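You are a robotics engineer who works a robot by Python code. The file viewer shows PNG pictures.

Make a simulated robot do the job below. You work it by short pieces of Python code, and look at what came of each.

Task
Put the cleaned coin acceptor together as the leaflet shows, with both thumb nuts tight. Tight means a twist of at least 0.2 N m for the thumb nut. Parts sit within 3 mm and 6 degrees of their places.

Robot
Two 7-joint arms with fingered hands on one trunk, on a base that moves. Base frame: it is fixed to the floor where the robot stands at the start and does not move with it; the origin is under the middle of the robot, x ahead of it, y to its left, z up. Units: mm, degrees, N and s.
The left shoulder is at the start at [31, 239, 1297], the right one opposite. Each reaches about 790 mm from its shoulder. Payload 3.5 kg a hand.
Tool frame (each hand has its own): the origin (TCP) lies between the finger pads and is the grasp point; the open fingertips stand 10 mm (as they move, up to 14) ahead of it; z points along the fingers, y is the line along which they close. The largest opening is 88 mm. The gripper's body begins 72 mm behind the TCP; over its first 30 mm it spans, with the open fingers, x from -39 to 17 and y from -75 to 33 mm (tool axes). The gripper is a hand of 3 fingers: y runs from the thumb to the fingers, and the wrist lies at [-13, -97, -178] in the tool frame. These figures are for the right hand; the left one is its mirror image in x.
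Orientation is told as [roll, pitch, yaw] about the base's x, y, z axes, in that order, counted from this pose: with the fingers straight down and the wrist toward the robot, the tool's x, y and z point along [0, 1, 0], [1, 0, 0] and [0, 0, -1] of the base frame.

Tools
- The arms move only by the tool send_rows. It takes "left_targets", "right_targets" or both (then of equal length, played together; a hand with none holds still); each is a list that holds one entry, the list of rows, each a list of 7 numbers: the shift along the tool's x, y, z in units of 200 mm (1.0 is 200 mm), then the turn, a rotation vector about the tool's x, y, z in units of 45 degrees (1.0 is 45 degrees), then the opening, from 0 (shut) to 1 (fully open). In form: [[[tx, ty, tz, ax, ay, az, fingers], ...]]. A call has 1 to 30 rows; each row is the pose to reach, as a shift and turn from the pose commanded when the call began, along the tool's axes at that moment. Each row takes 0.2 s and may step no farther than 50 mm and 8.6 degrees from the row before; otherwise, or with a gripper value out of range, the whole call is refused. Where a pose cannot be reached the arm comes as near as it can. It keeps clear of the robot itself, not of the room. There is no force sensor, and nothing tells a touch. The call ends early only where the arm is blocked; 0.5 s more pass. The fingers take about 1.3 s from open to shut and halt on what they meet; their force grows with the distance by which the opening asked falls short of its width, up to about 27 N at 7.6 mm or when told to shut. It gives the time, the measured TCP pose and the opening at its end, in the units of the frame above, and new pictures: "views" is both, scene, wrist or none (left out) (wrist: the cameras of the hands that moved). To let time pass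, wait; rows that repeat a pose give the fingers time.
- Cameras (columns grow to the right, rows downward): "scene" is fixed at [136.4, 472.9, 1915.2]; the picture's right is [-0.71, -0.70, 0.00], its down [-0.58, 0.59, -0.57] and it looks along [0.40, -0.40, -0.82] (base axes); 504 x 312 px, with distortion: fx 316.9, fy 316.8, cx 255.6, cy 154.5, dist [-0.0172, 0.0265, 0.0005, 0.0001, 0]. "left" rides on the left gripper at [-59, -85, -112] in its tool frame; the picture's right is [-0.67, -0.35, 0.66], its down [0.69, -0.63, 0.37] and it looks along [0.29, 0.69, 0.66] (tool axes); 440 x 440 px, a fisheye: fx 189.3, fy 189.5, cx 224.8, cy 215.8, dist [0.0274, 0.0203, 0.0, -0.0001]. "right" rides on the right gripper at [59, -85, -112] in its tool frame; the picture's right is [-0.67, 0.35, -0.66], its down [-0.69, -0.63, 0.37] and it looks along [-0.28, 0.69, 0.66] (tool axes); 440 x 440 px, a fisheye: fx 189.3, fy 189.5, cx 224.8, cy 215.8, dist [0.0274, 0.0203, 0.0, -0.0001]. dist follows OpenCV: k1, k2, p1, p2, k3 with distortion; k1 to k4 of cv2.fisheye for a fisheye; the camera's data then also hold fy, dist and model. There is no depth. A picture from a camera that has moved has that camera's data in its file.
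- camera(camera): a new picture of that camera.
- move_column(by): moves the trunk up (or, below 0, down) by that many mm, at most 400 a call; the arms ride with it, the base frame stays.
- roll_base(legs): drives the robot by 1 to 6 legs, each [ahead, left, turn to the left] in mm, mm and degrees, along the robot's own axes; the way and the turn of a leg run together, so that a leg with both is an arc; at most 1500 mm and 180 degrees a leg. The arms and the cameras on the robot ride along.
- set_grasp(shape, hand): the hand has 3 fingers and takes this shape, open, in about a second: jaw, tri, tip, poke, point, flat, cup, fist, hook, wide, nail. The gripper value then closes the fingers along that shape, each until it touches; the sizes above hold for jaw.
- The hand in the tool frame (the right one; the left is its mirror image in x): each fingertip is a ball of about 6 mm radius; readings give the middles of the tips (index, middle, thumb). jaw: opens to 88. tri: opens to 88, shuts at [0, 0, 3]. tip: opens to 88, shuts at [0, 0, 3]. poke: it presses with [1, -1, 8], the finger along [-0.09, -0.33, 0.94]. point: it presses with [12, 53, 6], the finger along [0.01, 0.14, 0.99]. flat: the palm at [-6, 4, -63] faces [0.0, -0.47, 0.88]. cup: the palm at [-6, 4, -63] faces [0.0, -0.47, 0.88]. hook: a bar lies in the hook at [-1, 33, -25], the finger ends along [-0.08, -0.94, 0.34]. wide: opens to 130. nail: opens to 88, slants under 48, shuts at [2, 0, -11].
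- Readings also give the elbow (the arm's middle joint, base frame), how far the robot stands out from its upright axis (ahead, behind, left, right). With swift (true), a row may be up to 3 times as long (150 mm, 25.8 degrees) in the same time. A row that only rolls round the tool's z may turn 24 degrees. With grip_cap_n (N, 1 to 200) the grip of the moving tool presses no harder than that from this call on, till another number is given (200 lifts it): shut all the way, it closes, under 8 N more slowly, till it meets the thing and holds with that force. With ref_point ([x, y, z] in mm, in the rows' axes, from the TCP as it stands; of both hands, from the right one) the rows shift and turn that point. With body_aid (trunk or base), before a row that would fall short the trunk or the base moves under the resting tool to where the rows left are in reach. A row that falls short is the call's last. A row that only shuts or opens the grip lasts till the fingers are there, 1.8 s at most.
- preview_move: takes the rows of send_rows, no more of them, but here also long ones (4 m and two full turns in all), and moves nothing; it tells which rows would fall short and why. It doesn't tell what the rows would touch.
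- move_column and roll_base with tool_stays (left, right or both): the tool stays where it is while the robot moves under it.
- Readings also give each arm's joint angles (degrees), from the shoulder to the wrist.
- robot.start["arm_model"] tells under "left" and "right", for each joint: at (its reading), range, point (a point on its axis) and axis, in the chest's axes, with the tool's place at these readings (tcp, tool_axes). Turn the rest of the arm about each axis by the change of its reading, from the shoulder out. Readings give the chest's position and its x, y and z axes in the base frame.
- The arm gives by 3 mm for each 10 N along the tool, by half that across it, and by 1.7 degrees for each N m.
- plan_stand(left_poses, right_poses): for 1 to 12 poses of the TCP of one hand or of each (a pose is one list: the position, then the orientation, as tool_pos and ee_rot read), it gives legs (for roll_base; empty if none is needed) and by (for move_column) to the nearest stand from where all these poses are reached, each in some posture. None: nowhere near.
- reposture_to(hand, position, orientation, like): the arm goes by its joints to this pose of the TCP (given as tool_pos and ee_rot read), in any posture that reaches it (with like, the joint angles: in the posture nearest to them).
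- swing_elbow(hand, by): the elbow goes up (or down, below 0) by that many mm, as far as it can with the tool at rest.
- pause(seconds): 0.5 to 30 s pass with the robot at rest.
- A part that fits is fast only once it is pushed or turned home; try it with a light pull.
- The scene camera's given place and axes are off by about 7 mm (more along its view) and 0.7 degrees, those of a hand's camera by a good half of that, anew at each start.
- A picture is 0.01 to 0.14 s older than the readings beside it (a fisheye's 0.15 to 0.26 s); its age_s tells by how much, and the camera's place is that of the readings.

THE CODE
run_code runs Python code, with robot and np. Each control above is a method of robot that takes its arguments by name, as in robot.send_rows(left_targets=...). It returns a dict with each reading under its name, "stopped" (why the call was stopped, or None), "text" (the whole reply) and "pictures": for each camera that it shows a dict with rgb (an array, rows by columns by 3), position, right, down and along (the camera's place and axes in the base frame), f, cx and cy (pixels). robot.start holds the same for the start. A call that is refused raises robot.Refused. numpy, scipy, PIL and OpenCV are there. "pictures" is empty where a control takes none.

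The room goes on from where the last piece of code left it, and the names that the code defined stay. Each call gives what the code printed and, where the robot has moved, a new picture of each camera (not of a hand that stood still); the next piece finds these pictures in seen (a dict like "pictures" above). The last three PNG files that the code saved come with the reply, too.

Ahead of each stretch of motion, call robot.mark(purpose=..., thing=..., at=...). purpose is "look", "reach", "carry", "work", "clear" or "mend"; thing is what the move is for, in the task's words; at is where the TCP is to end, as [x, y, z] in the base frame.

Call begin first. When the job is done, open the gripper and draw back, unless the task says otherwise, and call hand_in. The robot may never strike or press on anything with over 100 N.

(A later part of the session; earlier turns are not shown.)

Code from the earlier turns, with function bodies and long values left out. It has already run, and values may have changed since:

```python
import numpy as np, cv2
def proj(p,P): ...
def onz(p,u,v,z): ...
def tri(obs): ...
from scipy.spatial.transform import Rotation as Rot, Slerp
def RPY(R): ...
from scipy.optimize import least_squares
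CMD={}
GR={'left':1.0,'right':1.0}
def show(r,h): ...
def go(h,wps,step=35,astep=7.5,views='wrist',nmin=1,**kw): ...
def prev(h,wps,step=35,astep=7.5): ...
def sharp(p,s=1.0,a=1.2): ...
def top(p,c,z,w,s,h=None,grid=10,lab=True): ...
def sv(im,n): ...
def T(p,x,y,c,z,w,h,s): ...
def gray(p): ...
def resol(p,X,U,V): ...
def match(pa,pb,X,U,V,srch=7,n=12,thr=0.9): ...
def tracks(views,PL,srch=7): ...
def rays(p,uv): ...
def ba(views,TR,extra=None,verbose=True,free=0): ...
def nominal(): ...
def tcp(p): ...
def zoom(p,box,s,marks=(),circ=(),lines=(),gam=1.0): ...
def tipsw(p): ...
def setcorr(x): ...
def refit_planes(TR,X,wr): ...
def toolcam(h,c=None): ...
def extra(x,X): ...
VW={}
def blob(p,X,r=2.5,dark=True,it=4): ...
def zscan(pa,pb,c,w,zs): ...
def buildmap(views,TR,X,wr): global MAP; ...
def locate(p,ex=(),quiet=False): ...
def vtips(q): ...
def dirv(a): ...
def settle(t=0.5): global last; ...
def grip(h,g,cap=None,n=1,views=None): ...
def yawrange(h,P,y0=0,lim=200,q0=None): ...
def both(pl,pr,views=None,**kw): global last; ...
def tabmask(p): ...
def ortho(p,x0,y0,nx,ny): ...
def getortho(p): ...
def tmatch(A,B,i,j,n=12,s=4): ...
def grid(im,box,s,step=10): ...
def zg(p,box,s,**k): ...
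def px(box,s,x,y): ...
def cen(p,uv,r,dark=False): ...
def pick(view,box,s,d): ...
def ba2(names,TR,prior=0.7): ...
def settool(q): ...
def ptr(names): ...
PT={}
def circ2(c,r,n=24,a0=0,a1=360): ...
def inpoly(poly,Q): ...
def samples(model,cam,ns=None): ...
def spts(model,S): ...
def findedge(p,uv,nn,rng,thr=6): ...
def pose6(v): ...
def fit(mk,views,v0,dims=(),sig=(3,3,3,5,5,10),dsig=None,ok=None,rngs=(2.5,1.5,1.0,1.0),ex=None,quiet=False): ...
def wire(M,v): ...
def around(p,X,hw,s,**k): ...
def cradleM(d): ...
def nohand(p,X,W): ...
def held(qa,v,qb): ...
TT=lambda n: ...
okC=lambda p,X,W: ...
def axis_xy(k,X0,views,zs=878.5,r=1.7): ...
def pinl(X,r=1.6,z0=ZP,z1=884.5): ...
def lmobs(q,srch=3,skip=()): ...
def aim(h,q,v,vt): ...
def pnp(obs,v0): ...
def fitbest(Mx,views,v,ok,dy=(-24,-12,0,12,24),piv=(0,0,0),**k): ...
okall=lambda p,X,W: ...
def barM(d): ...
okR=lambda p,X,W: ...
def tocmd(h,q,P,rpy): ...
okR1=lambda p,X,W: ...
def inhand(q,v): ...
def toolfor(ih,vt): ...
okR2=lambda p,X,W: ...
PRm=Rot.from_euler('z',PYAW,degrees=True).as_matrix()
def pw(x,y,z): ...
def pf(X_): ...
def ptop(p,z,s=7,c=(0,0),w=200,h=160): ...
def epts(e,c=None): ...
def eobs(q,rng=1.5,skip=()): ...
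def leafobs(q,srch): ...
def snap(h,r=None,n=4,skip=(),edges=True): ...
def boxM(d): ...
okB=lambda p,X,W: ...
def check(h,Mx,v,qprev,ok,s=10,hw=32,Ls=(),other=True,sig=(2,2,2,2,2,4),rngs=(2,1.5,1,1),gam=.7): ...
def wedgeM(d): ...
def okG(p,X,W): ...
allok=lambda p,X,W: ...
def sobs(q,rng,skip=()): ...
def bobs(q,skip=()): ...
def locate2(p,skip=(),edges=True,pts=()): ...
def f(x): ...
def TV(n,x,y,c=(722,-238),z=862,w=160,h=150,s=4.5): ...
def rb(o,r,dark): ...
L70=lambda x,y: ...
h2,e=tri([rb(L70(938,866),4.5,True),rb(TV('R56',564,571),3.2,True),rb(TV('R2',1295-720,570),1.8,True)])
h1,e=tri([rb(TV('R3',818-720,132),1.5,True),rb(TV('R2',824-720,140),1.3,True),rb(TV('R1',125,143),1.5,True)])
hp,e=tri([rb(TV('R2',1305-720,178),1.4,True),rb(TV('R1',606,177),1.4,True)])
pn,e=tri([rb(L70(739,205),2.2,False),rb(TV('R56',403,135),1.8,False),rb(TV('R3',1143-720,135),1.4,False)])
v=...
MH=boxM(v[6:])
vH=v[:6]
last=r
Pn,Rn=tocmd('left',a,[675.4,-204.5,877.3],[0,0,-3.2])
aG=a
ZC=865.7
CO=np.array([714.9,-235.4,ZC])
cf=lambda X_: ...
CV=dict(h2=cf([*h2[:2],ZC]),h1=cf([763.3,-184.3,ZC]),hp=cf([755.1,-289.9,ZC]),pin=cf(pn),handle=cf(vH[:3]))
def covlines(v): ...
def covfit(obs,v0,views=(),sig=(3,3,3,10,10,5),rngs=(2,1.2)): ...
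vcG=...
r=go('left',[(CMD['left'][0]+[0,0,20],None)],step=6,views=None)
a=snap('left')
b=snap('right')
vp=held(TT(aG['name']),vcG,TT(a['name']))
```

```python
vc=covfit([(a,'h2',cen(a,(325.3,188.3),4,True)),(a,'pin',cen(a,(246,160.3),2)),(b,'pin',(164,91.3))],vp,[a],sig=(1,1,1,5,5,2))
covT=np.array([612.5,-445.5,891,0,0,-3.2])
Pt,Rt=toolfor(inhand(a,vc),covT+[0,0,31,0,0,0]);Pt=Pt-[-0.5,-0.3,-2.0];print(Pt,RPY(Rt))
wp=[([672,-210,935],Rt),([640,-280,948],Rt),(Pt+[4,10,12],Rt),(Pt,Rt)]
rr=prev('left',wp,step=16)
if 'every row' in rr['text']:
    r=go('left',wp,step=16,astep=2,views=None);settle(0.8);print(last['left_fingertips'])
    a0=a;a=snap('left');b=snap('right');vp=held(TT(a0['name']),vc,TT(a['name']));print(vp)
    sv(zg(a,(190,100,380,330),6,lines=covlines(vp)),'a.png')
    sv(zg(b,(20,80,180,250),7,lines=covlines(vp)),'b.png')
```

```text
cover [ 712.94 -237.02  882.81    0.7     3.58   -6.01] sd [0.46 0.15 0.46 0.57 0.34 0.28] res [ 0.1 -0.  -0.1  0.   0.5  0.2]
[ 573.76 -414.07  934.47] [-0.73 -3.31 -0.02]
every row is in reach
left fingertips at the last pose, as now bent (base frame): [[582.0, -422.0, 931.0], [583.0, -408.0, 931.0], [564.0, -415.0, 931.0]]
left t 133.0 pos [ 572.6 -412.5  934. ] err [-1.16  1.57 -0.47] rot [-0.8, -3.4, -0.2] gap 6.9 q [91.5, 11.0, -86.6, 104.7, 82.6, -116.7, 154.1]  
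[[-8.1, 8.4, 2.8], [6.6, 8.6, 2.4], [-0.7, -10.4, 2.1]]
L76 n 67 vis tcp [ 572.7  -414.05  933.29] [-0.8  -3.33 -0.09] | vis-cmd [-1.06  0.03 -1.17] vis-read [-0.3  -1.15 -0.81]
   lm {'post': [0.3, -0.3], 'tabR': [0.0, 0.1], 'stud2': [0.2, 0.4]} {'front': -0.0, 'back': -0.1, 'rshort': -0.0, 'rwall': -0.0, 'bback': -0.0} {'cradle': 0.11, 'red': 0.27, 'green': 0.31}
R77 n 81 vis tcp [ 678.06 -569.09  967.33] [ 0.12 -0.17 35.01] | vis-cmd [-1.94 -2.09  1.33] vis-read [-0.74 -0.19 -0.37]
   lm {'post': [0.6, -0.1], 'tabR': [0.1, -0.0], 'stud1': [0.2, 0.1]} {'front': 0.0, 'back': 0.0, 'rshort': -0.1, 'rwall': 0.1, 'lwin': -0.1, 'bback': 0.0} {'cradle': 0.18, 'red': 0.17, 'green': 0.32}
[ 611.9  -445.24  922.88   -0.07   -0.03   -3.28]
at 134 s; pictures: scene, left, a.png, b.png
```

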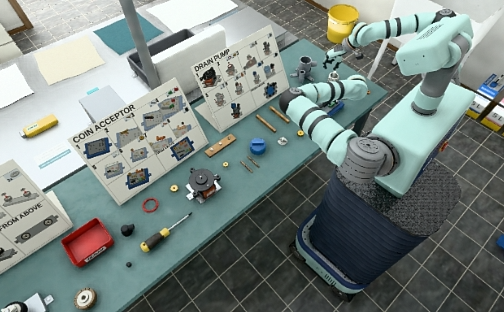

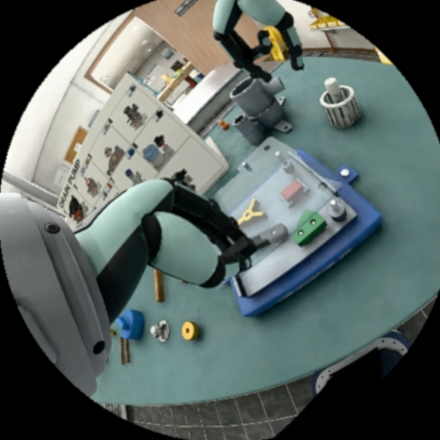

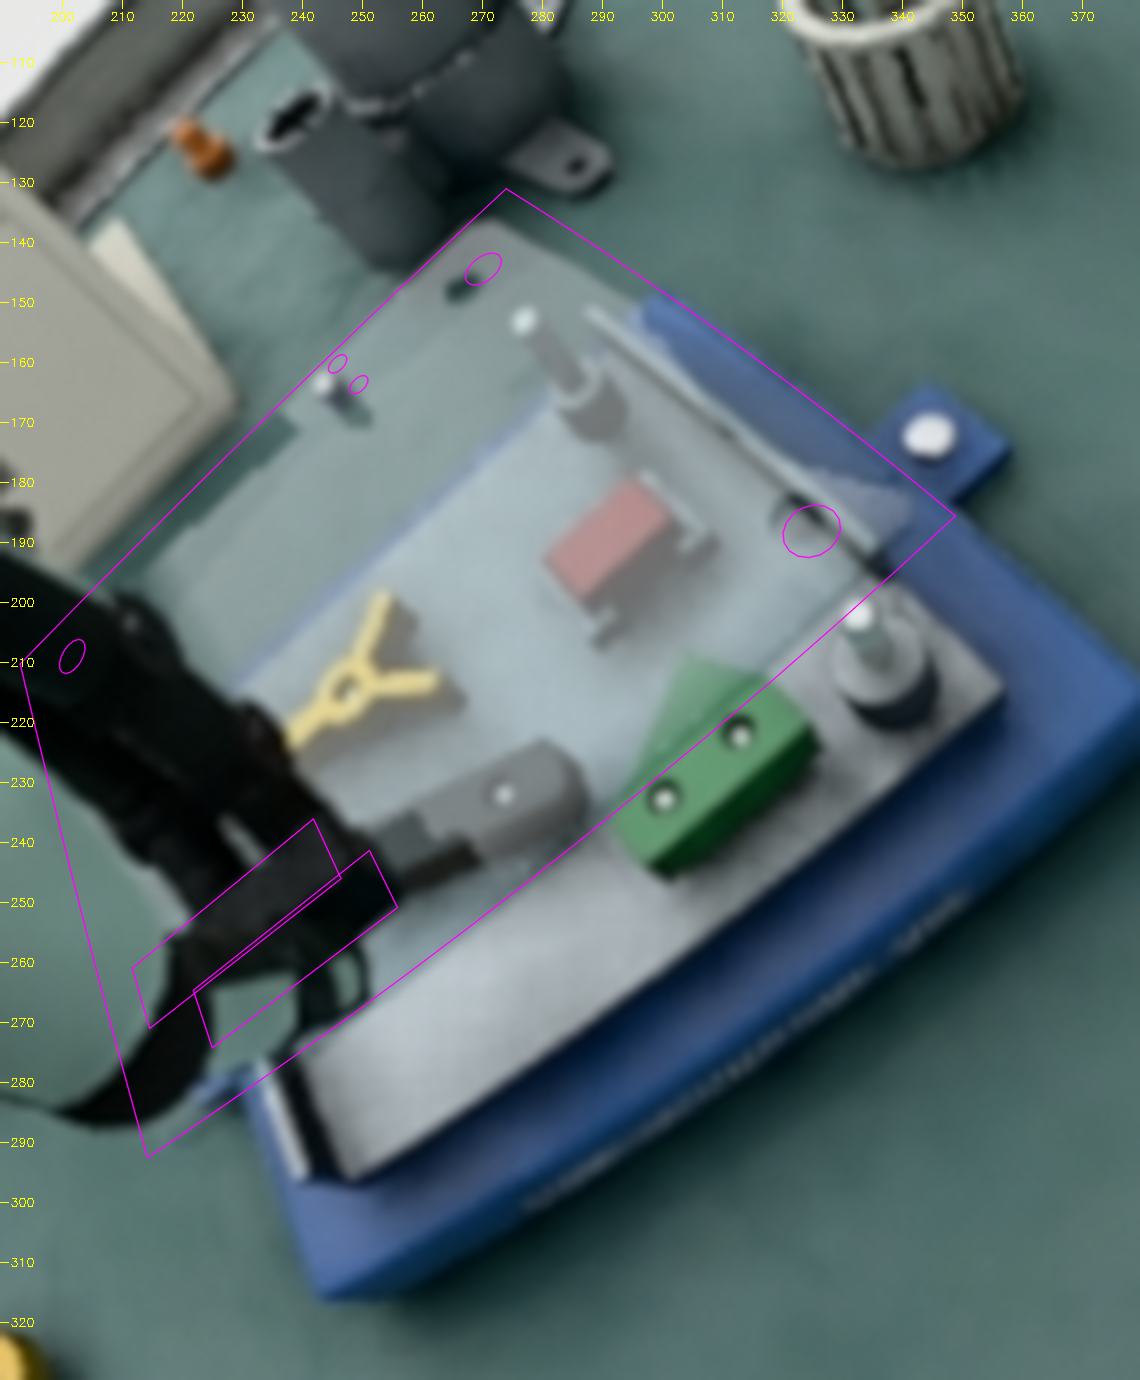

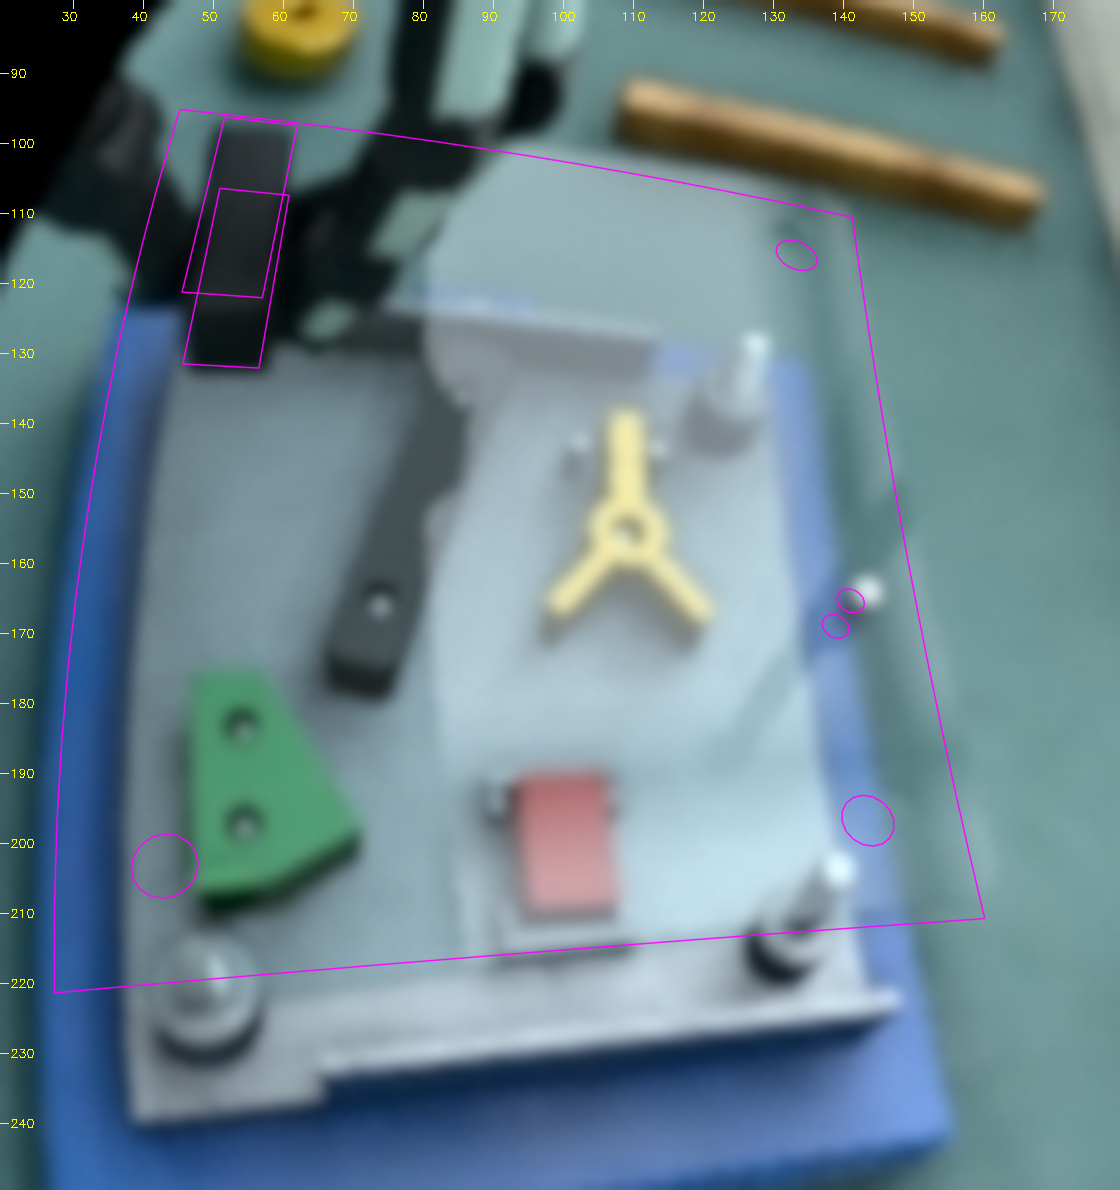

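```python
obs=[(a,'pin',cen(a,(243.5,163.7),1.8)),(a,'hp',cen(a,(266.2,147.8),2.4,True)),(b,'pin',cen(b,(143.6,164),2))]
print([o[2] for o in obs])
vc=covfit(obs,vp,[a,b],sig=(2,2,2,4,4,4))
t,R=pose6(vc)
for k,k2 in(('hp','post'),('h1','stud1'),('h2','stud2')): print(k,t+R@CV[k],PT[k2])
sv(np.vstack([np.hstack([around(q,t+R@CV[k],14,12,lines=covlines(vc)) for k in ('hp','h2','h1','pin')]) for q in(a,b)]),'a.png')
```

```text
[array([243.18, 163.26]), array([266.57, 147.45]), array([143.65, 163.88])]
cover [ 615.6  -443.06  923.14   -0.12    5.47   -0.49] sd [0.22 0.29 0.26 0.62 0.6  0.38] res [ 0.  -0.  -0.2  0.   0.1  0.2]
hp [ 658.14 -495.6   919.13] [ 653.04 -500.06  907.47]
h1 [ 661.31 -389.73  918.69] [ 660.96 -393.96  899.88]
h2 [ 572.39 -496.6   927.34] [ 566.18 -497.1   900.05]
at 134 s; pictures: a.png
```

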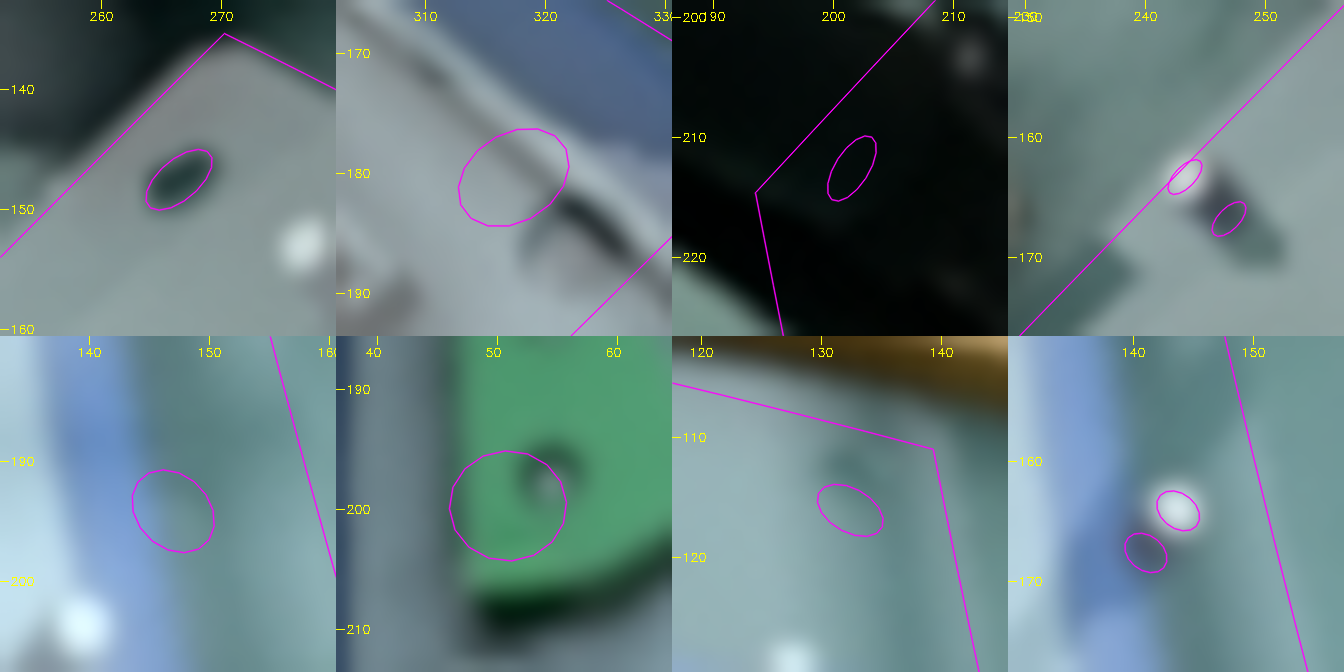

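```python
t,R=pose6(vp);hG=CV['handle']+[0,-5,-3];HG0=t+R@hG
def covfit2(obs,v0,HG=None,sg=.8,sig=(5,5,5,10,10,5)):
    def f(v):
        t,R=pose6(v)
        return np.concatenate([(proj(o[0],R@(CV[o[1]] if isinstance(o[1],str) else np.array(o[1],float))+t)-o[2])/(o[3] if len(o)>3 else .25) for o in obs]+([(t+R@hG-HG)/sg] if HG is not None else [])+[(v-v0)/np.array(sig)])
    s=least_squares(f,v0,loss='soft_l1');v=s.x;t,R=pose6(v)
    print('cover',v,'sd',np.sqrt(np.diag(np.linalg.inv(s.jac.T@s.jac))),'res',[(o[1],(proj(o[0],R@CV[o[1]]+t)-o[2]).round(1).tolist()) for o in obs if isinstance(o[1],str)],'grip',None if HG is None else t+R@hG-HG)
    for k,k2 in(('hp','post'),('h1','stud1'),('h2','stud2')): print('  ',k,t+R@CV[k],'off',(t+R@CV[k]-PT[k2]))
    return v
obs+=[(a,'h2',np.array([322.4,185.8]),.4),(b,'h1',np.array([132.2,112.6]),.6)]
vc=covfit2(obs,vp,HG0)
t,R=pose6(vc)
sv(np.vstack([np.hstack([around(q,t+R@CV[k],14,10,lines=covlines(vc),gam=.8 if k!='handle' else .5) for k in ('hp','h2','h1','pin','handle')]) for q in(a,b)]),'a.png')
sv(zg(a,(190,100,380,330),6,lines=covlines(vc)),'b.png')
```

```text
cover [ 614.71 -443.8   921.03    2.71   -0.13    0.4 ] sd [0.45 0.25 0.54 0.63 0.47 0.35] res [('pin', [0.0, -0.5]), ('hp', [0.0, 0.3]), ('pin', [-0.4, -0.2]), ('h2', [-0.1, -0.1]), ('h1', [0.5, 0.3])] grip [ 0.91 -1.65 -0.56]
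   hp [ 658.26 -495.6   918.66] off [ 5.23  4.46 11.19]
   h1 [ 659.8  -389.82  923.67] off [-1.16  4.14 23.79]
   h2 [ 572.15 -497.96  918.39] off [ 5.97 -0.86 18.34]
at 134 s; pictures: a.png, b.png
```

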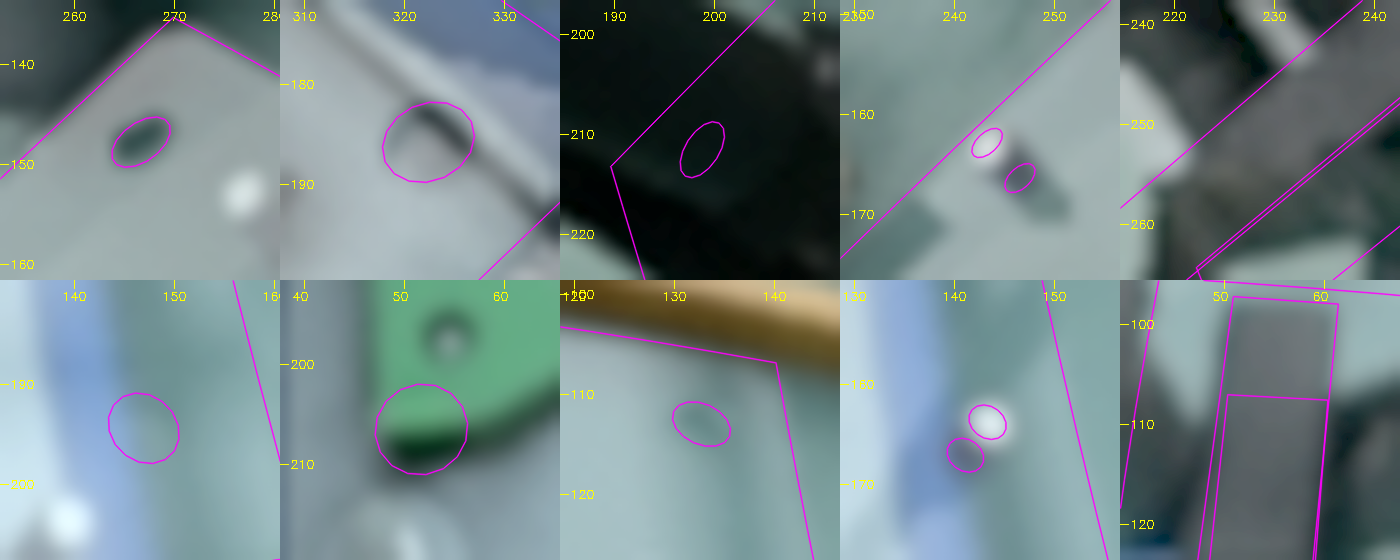

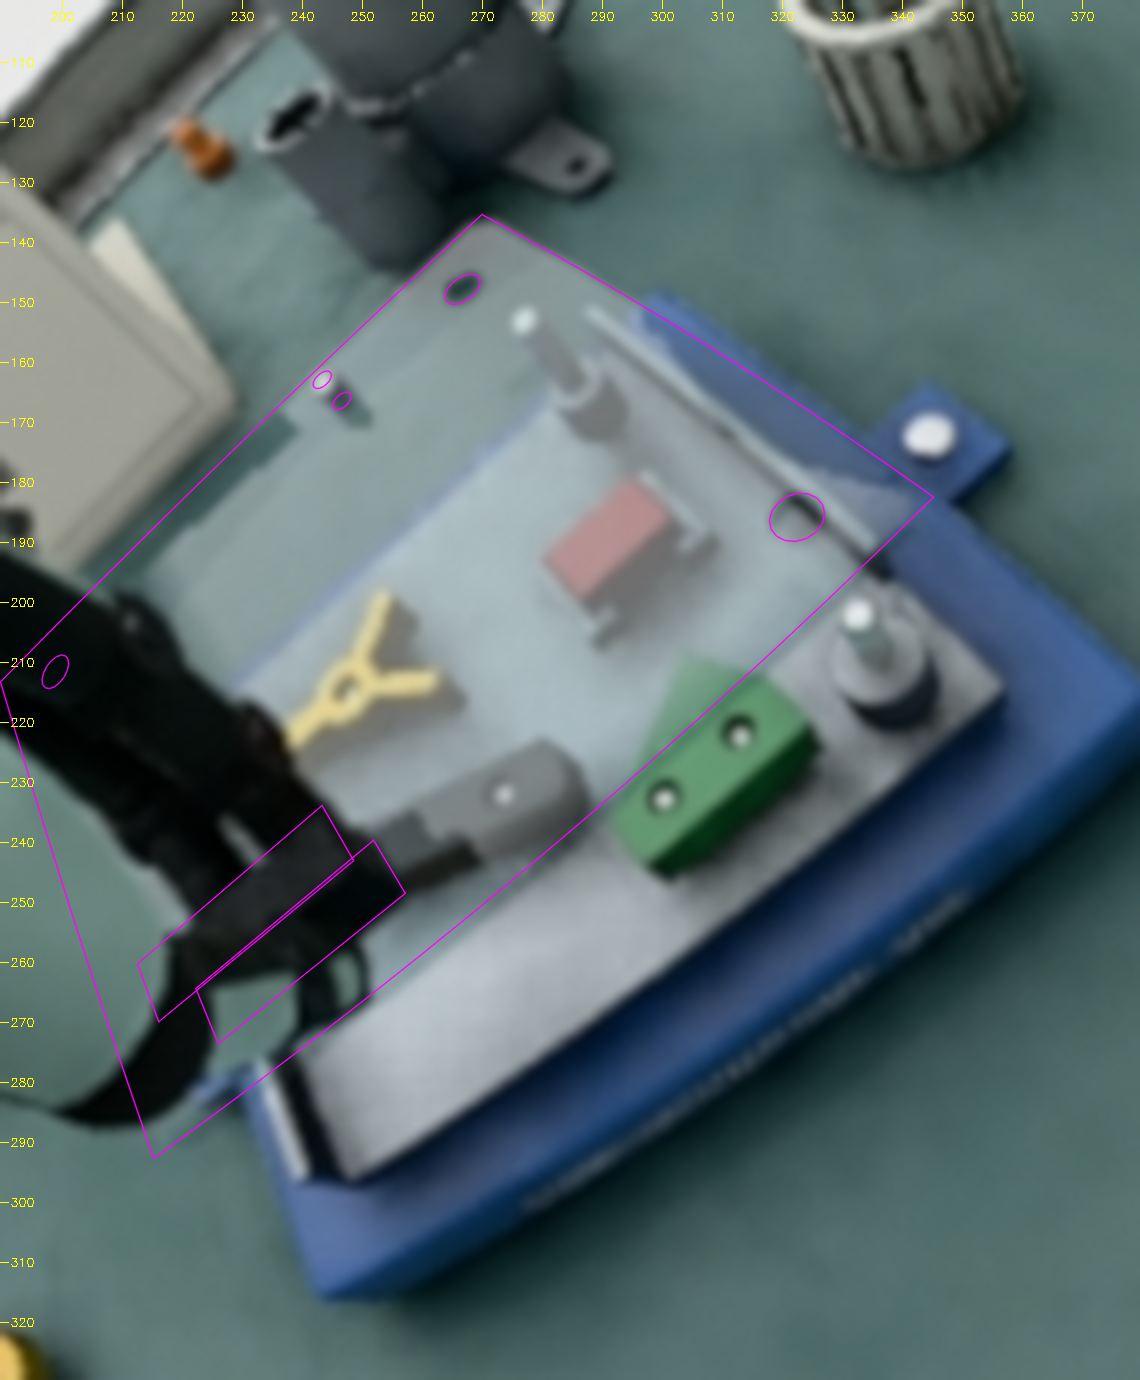

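```python
covT=np.array([612.5,-445.5,912.8,0,0,-3.2])
Pn,Rn=aim('left',a,vc,covT);print(Pn-CMD['left'][0],RPY(Rn))
r=go('left',[(Pn,Rn)],step=2.5,astep=1,views=None);settle(0.8);print(last['left_fingertips'])
a0=a;a=snap('left');b=snap('right');vp=held(TT(a0['name']),vc,TT(a['name']));print(vp)
t,R=pose6(vp)
sv(np.vstack([np.hstack([around(q,t+R@CV[k],14,10,lines=covlines(vp),gam=.9 if k!='handle' else .5) for k in ('hp','h2','h1','pin','handle')]) for q in(a,b)]),'a.png')
sv(zg(a,(190,100,380,330),5,lines=covlines(vp)),'b.png');sv(zg(b,(20,80,180,250),6,lines=covlines(vp)),'c.png')
```

```text
[-0.2   1.43 -9.57] [-3.45 -3.2  -3.47]
left t 135.4 pos [ 572.5 -412.6  923.3] err [-1.06  0.04 -1.59] rot [-3.4, -3.4, -3.7] gap 6.9 q [88.5, 13.2, -86.8, 107.0, 75.4, -111.6, 149.4]  
[[-8.1, 8.4, 2.8], [6.6, 8.6, 2.4], [-0.7, -10.4, 2.1]]
L78 n 74 vis tcp [ 572.87 -412.    924.04] [-3.24 -3.27 -3.56] | vis-cmd [-0.69  0.64 -0.85] vis-read [0.37 0.5  0.74]
   lm {'tabR': [-0.1, -0.0]} {'front': 0.0, 'back': 0.0, 'rshort': -0.1, 'rwall': -0.0} {'red': 0.26, 'green': 0.23}
R79 n 81 vis tcp [ 678.06 -569.07  967.37] [ 0.12 -0.17 35.01] | vis-cmd [-1.94 -2.07  1.37] vis-read [-0.74 -0.07 -0.33]
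   lm {'post': [0.6, 0.3], 'tabR': [0.1, -0.0]} {'front': 0.0, 'back': -0.0, 'rshort': -0.0, 'rwall': 0.1, 'lwin': -0.1, 'bback': -0.1} {'cradle': 0.21, 'red': 0.11, 'green': 0.32}
[ 612.89 -444.83  913.01    0.28   -0.05   -3.2 ]
at 136 s; pictures: scene, left, a.png, b.png, c.png
```

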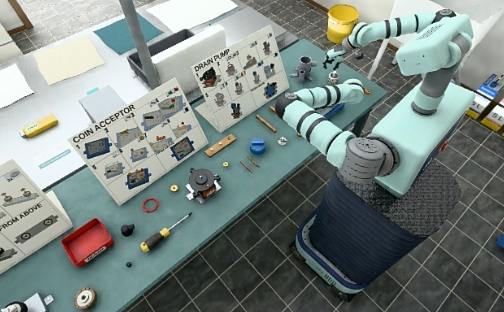

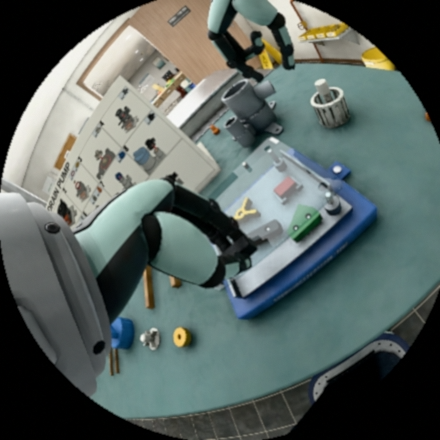

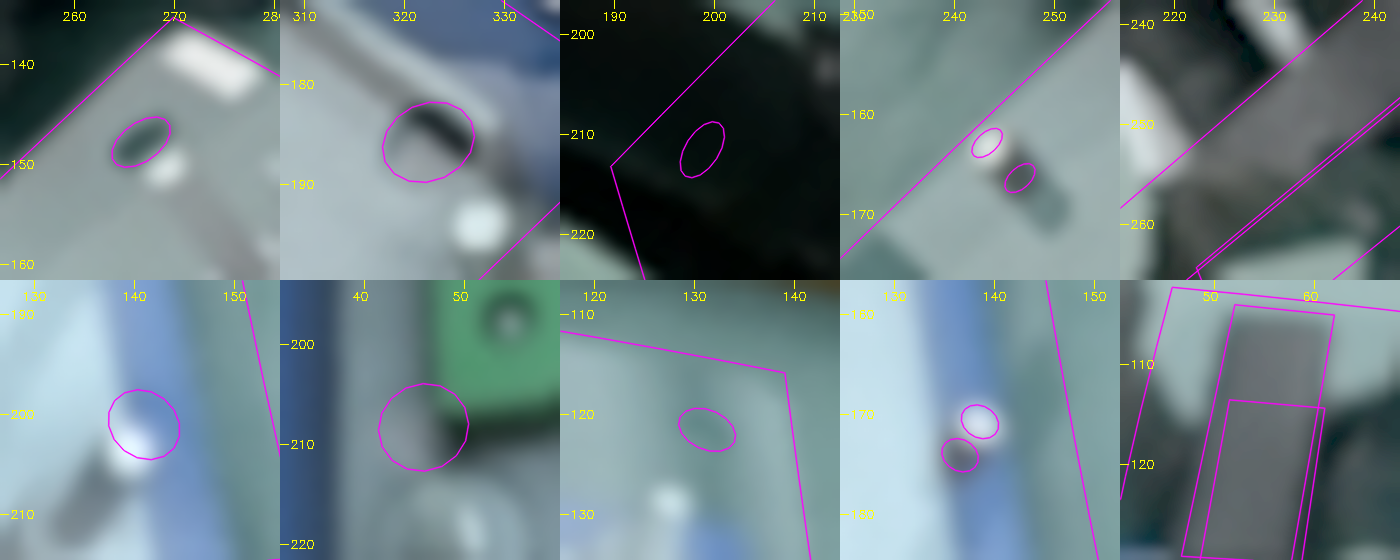

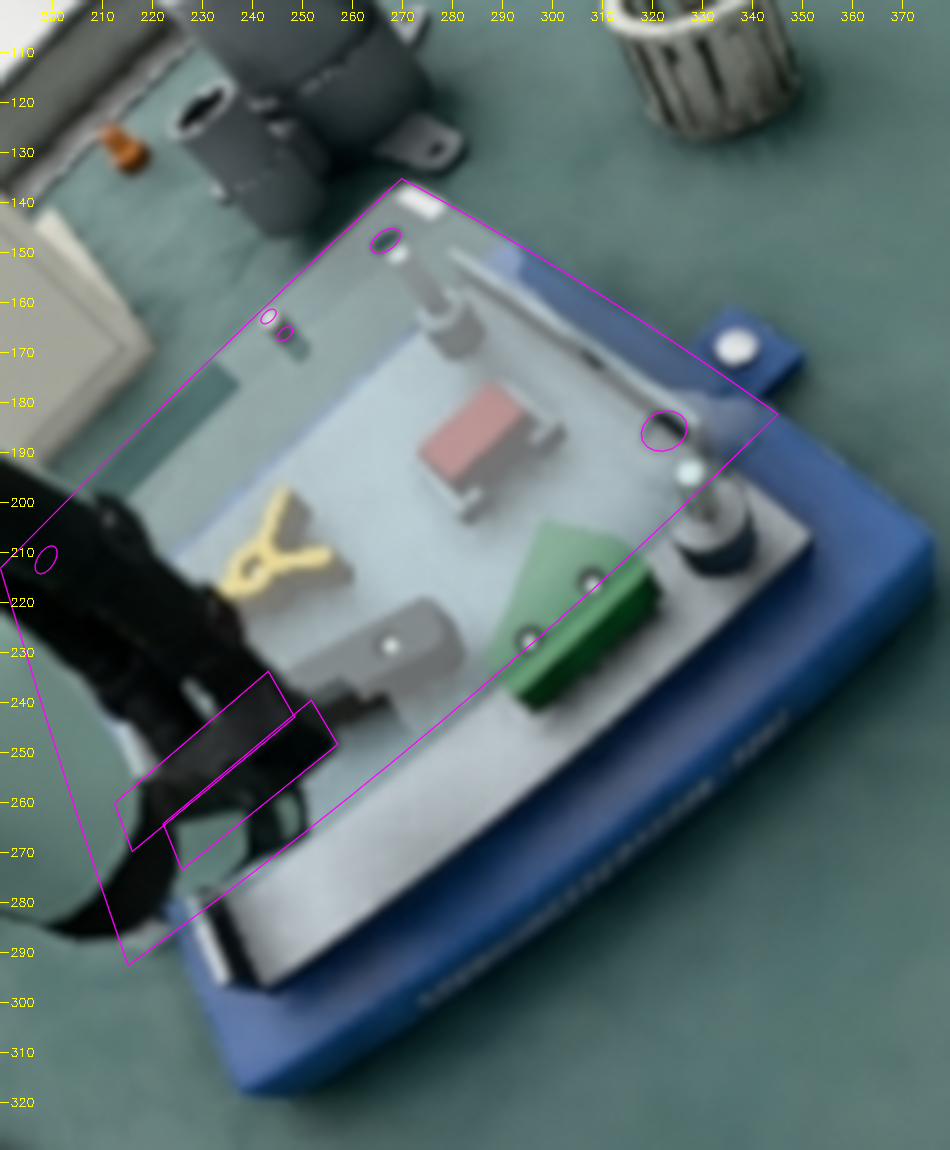

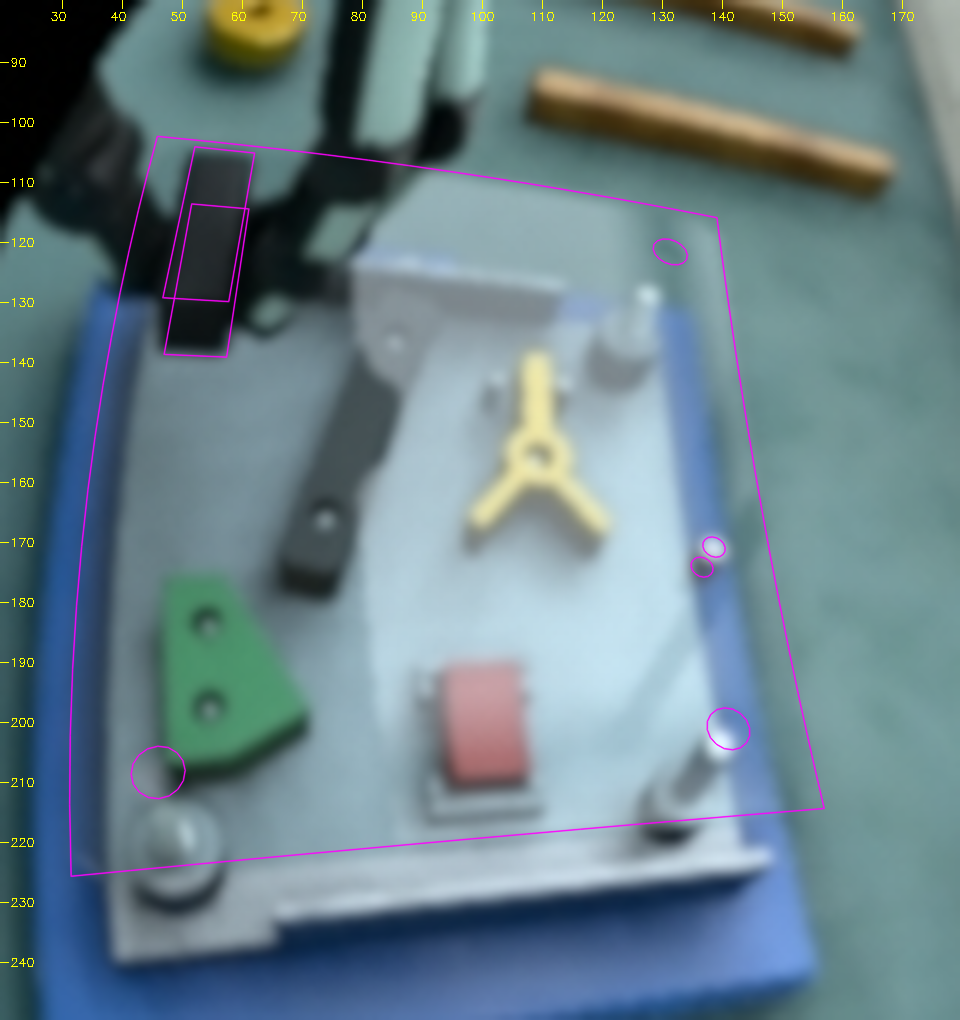

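```python
Hc=CV['handle']
obs=[(a,'pin',cen(a,(243.2,163.3),1.8)),(a,'hp',np.array([266.57,147.45])),(a,'h2',np.array([322.4,185.8]),.35),(b,'pin',cen(b,(138.6,171.5),2)),(b,'h1',np.array([131,121.7]),.7),
 (b,Hc+[-5,17,0],np.array([51.5,105.2]),.5),(b,Hc+[5,17,0],np.array([61.5,105.9]),.5),(b,Hc+[-5,-17,-12.5],np.array([46.7,138.3]),.5),(b,Hc+[5,-17,-12.5],np.array([57.2,138.8]),.5)]
vc=covfit2(obs,vp,None)
print('post seen',cen(a,(269,150.2),2),proj(a,PT['post']),cen(b,(139.3,203.6),2),proj(b,PT['post']))
print('stud2 seen',cen(a,(327.5,194),2.6),proj(a,PT['stud2']))
```

```text
cover [ 612.72 -444.81  912.54   -0.43   -0.08   -3.25] sd [0.22 0.19 0.28 0.52 0.3  0.24] res [('pin', [-0.0, -0.2]), ('hp', [0.0, 0.2]), ('h2', [-0.0, -0.1]), ('pin', [-0.1, -0.2]), ('h1', [-0.2, 0.4])] grip None
   hp [ 652.87 -499.34  913.  ] off [-0.16  0.73  5.53]
   h1 [ 661.16 -393.75  912.21] off [ 0.2   0.22 12.33]
   h2 [ 566.78 -496.2   912.89] off [ 0.6   0.89 12.84]
post seen [269.23 150.45] [269.48 150.42] [139.46 203.31] [139.36 203.96]
stud2 seen [327.31 194.02] [327.61 194.21]
at 136 s; pictures: none, as the robot has not moved
```

```python
P0=CMD['left'][0]
r=go('left',[(P0+[-0.1,-0.65,-1],None),(P0+[-0.1,-0.65,-8],None)],step=1.6,views=None);settle(0.6);print(last['left_fingertips'])
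def covshow(v):
    t,R=pose6(v)
    sv(np.vstack([np.hstack([around(q,t+R@CV[k],14,10,lines=covlines(v),gam=.9 if k!='handle' else .5) for k in ('hp','h2','h1','pin','handle')]) for q in(a,b)]),'a.png')
a0=a;a=snap('left',skip=('post','stud1','stud2'));b=snap('right',skip=('post','stud1','stud2'));vp=held(TT(a0['name']),vc,TT(a['name']));print(vp);covshow(vp)
t,R=pose6(vp)
for k,k2 in(('hp','post'),('h1','stud1'),('h2','stud2')): print('  ',k,'off',(t+R@CV[k]-PT[k2]))
```

```text
left t 137.8 pos [ 572.  -413.6  915.9] err [-1.46 -0.31 -0.99] rot [-3.4, -3.4, -3.7] gap 6.9 q [87.7, 12.6, -87.5, 106.1, 74.1, -111.0, 149.2]  
[[-8.1, 8.4, 2.8], [6.6, 8.6, 2.4], [-0.7, -10.4, 2.1]]
L80 n 74 vis tcp [ 572.58 -413.32  916.43] [-3.26 -3.23 -3.58] | vis-cmd [-0.88 -0.02 -0.47] vis-read [0.58 0.28 0.53]
   lm {'tabR': [0.1, 0.1]} {'front': 0.1, 'back': 0.1, 'rshort': -0.1, 'rwall': -0.0, 'bback': -1.2} {'red': 0.51, 'green': 0.28}
R81 n 81 vis tcp [ 677.98 -569.03  967.38] [ 0.11 -0.17 35.01] | vis-cmd [-2.02 -2.03  1.38] vis-read [-0.82 -0.13 -0.32]
   lm {'tabR': [0.1, -0.0]} {'front': 0.0, 'back': -0.0, 'rshort': -0.0, 'rwall': 0.1, 'lwin': -0.1, 'bback': -0.1} {'cradle': 0.21, 'red': 0.15, 'green': 0.39}
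[ 612.4  -446.14  904.91   -0.45   -0.03   -3.27]
   hp off [-0.5  -0.62 -2.12]
   h1 off [-0.1  -1.13  4.64]
   h2 off [ 0.27 -0.42  5.26]
at 138 s; pictures: scene, left, a.png
```

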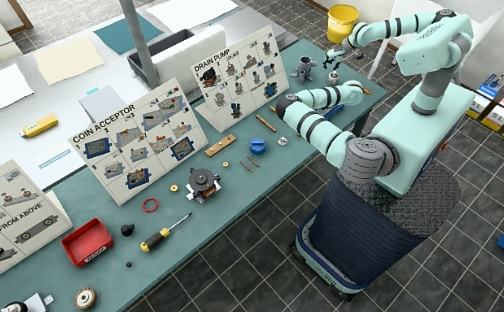

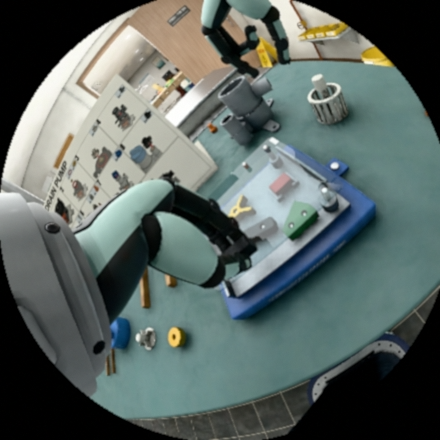

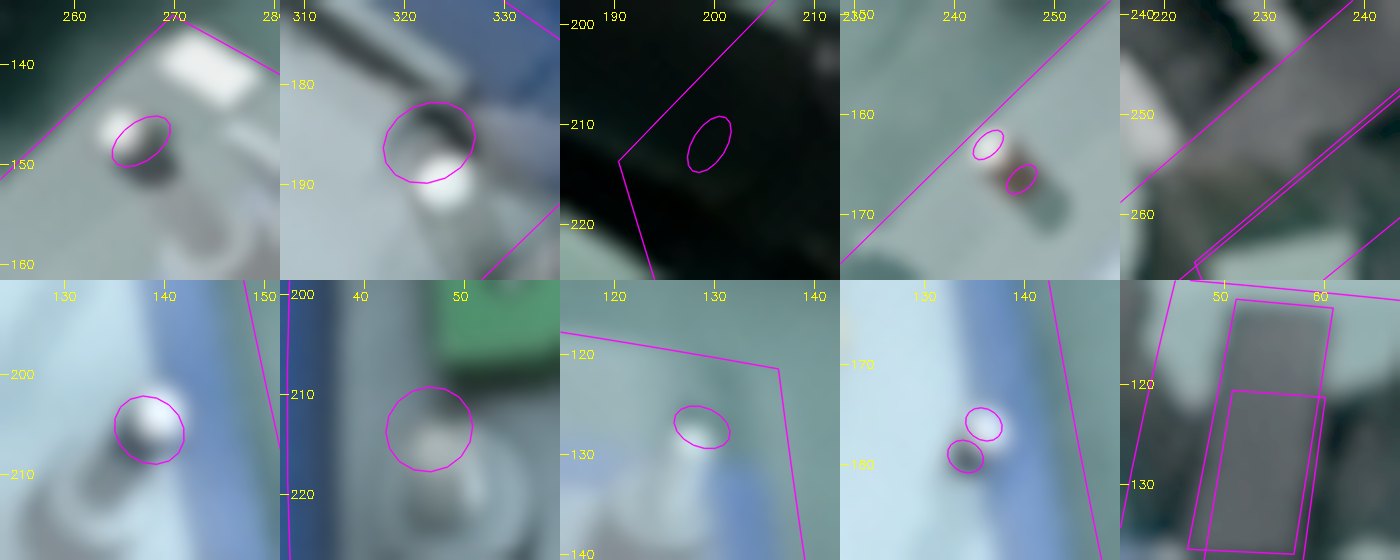

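```python
vc=vp;P0=CMD['left'][0]
r=go('left',[(P0+[0.1,0.7,-0.8],None),(P0+[0.1,0.7,-8.5],None)],step=1.7,views=None);settle(0.6);print(last['left_fingertips'])
a0=a;a=snap('left',skip=('post','stud1','stud2'));b=snap('right',skip=('post','stud1','stud2'));vp=held(TT(a0['name']),vc,TT(a['name']));print(vp);covshow(vp)
t,R=pose6(vp)
for k,k2 in(('hp','post'),('h1','stud1'),('h2','stud2')): print('  ',k,'off',(t+R@CV[k]-PT[k2]))
```

```text
left t 139.9 pos [ 573.2 -411.   907. ] err [-0.36  1.59 -1.39] rot [-3.2, -3.4, -3.6] gap 6.8 q [86.7, 12.4, -88.3, 105.6, 72.6, -110.3, 149.0]  
[[-7.9, 7.2, 2.9], [5.6, 7.8, 3.1], [-0.7, -10.4, 2.1]]
L82 n 77 vis tcp [ 572.48 -412.2   907.62] [-3.26 -3.27 -3.58] | vis-cmd [-1.08  0.39 -0.77] vis-read [-0.72 -1.3   0.62]
   lm {'tabR': [0.2, -0.1]} {'front': 0.0, 'back': 0.1, 'rshort': -0.1, 'rwall': 0.1, 'bback': -0.4} {'red': 0.39, 'green': 0.35}
R83 n 81 vis tcp [ 678.02 -569.03  967.33] [ 0.11 -0.18 35.  ] | vis-cmd [-1.98 -2.03  1.33] vis-read [-0.78 -0.03 -0.47]
   lm {'tabR': [0.2, -0.0]} {'front': 0.0, 'back': -0.0, 'rshort': -0.1, 'rwall': 0.2, 'lwin': -0.1, 'bback': 0.1} {'cradle': 0.17, 'red': 0.13, 'green': 0.31}
[ 612.3  -445.03  896.14   -0.46   -0.07   -3.27]
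   hp off [ -0.6    0.49 -10.85]
   h1 off [-0.19 -0.03 -4.11]
   h2 off [ 0.17  0.69 -3.53]
at 141 s; pictures: scene, left, a.png
```

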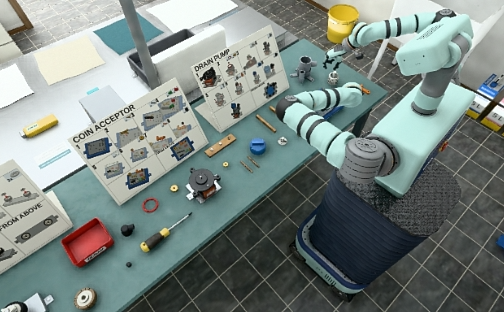

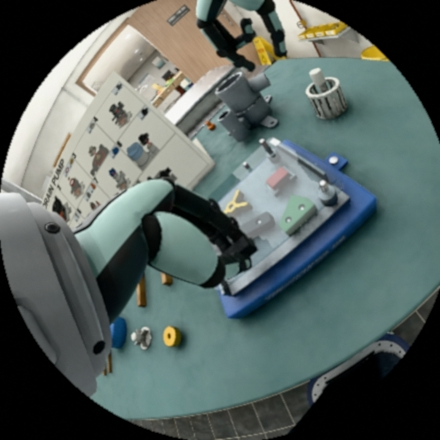

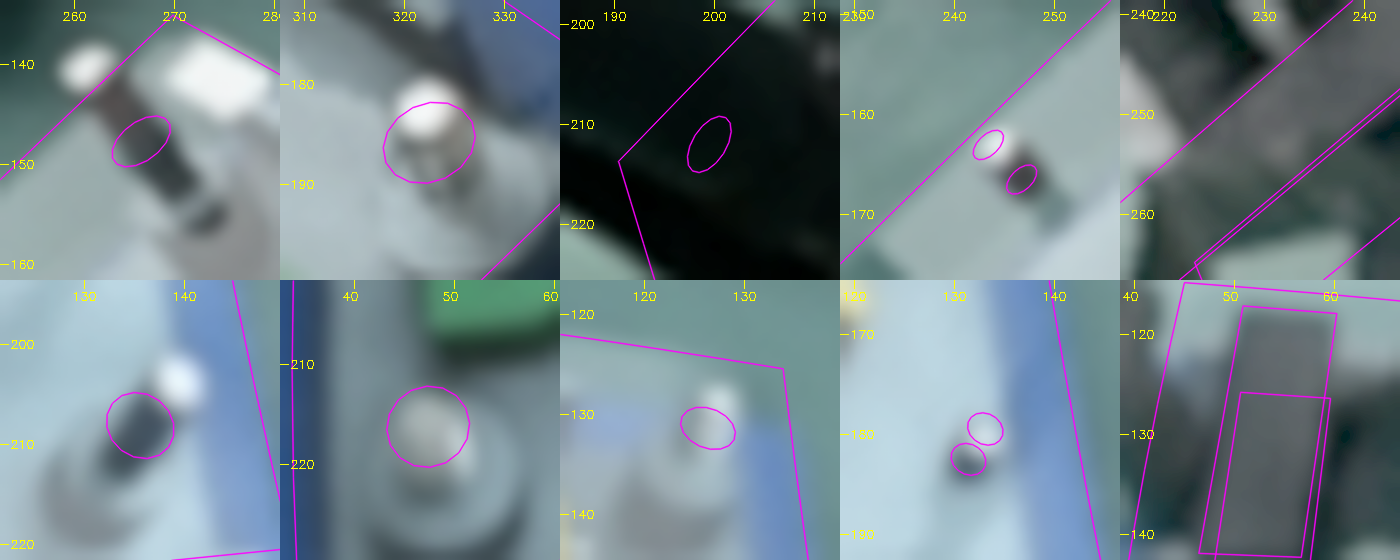

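```python
vc=vp;P0=CMD['left'][0]
r=go('left',[(P0+[0.1,-0.2,-5.6],None)],step=2,views=None);settle(0.5)
a0=a;a=snap('left',skip=('post','stud1','stud2'));vp=held(TT(a0['name']),vc,TT(a['name']));print(vp)
robot.mark(purpose='clear',thing='clear cover',at=[574,-385,945])
r=grip('left',0.22,n=2)
P0,R0c=CMD['left']
r=go('left',[(P0+[0,0,22],R0c),([574,-385,948],[0,0,0])],step=14,astep=3,views=None);settle()
a=snap('left',skip=('post','stud1','stud2'));b=snap('right',skip=('post','stud1','stud2'))
v=np.array([612.5,-445.5,891,0,0,-3.2]);t,R=pose6(v)
pnF,e=tri([(q,*cen(q,proj(q,t+R@CV['pin']),1.8)) for q in(a,b)]);print('pin top',pnF,pf(pnF),e)
vHF=fit(lambda d:boxM([12.55,16.8,5.05]),[a,b],np.r_[t+R@CV['handle'],0,0,86.8],sig=(2,2,2,1,1,2),ok=lambda p,X,W:X[:,2]>-1,rngs=(2,1.5,1))
sv(np.hstack([ptop(p,891,s=4.5,w=160,h=140) for p in (a,b)]),'a.png')
sv(np.hstack([top(sharp(VW[n]),[576,-257],862,44,11,grid=10) for n in('L54','L72','L74')]),'b.png')
sv(np.hstack([around(VW[n],[576,-257,856],28,8) for n in('L54','L72','R79')]),'c.png')
```

```text
left t 141.5 pos [ 573.2 -412.4  903.1] err [-0.46  0.39  0.31] rot [-3.3, -3.4, -3.5] gap 6.8 q [86.2, 12.1, -88.6, 105.0, 71.7, -109.7, 148.6]  
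L84 n 76 vis tcp [ 572.76 -412.86  903.31] [-3.31 -3.26 -3.65] | vis-cmd [-0.9  -0.07  0.51] vis-read [-0.44 -0.46  0.21]
   lm {'tabR': [0.0, 0.0]} {'front': 0.0, 'back': -0.1, 'rshort': -0.3, 'rwall': 0.2, 'bback': -0.5} {'red': 0.48, 'green': 0.26}
[ 612.54 -445.74  891.85   -0.5    -0.07   -3.34]
left t 143.7 pos [ 572.4 -412.7  901.3] err [-1.26  0.09 -1.49] rot [-3.3, -3.4, -3.5] gap 19.1 q [86.1, 12.1, -88.7, 105.1, 71.6, -109.7, 148.8]  
   tips [[-7.7, 14.9, 3.4], [7.8, 14.9, 2.9], [-0.2, -15.9, 3.6]]
left t 145.3 pos [ 572.5 -385.1  947.3] err [-1.5 -0.1 -0.7] rot [-0.5, -0.2, -0.2] gap 19.1 q [92.0, 17.0, -84.7, 110.0, 86.5, -116.0, 152.3]  
L85 n 91 vis tcp [ 572.86 -385.41  947.24] [-0.34 -0.11 -0.04] | vis-cmd [-1.14 -0.41 -0.76] vis-read [ 0.36 -0.31  0.24]
   lm {'tabR': [-0.1, -0.1]} {'front': -0.0, 'back': -0.0, 'rshort': -0.2, 'rwall': 0.0, 'lwin': -0.0, 'bback': 0.1} {'cradle': 0.14, 'red': 0.2, 'green': 0.41}
R86 n 81 vis tcp [ 677.97 -569.06  967.27] [ 0.11 -0.2  35.  ] | vis-cmd [-2.03 -2.06  1.27] vis-read [-0.73 -0.16 -0.53]
   lm {'tabR': [0.2, 0.0]} {'front': -0.0, 'back': -0.1, 'rshort': -0.0, 'rwall': 0.1, 'lwin': -0.0, 'bback': 0.1} {'cradle': 0.18, 'red': 0.13, 'green': 0.32}
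pin top [ 655.41 -469.07  898.47] [ 44.16 -21.14 898.47] [array([0., 0.]), array([ 0., -0.])]
fit [ 572.54 -410.77  905.85   -0.56   -0.67   86.84] 
  sd [0.07 0.14 0.16 0.96 0.53 0.36] n [45, 29] med px 0.132
at 146 s; pictures: scene, left, a.png, b.png, c.png
```

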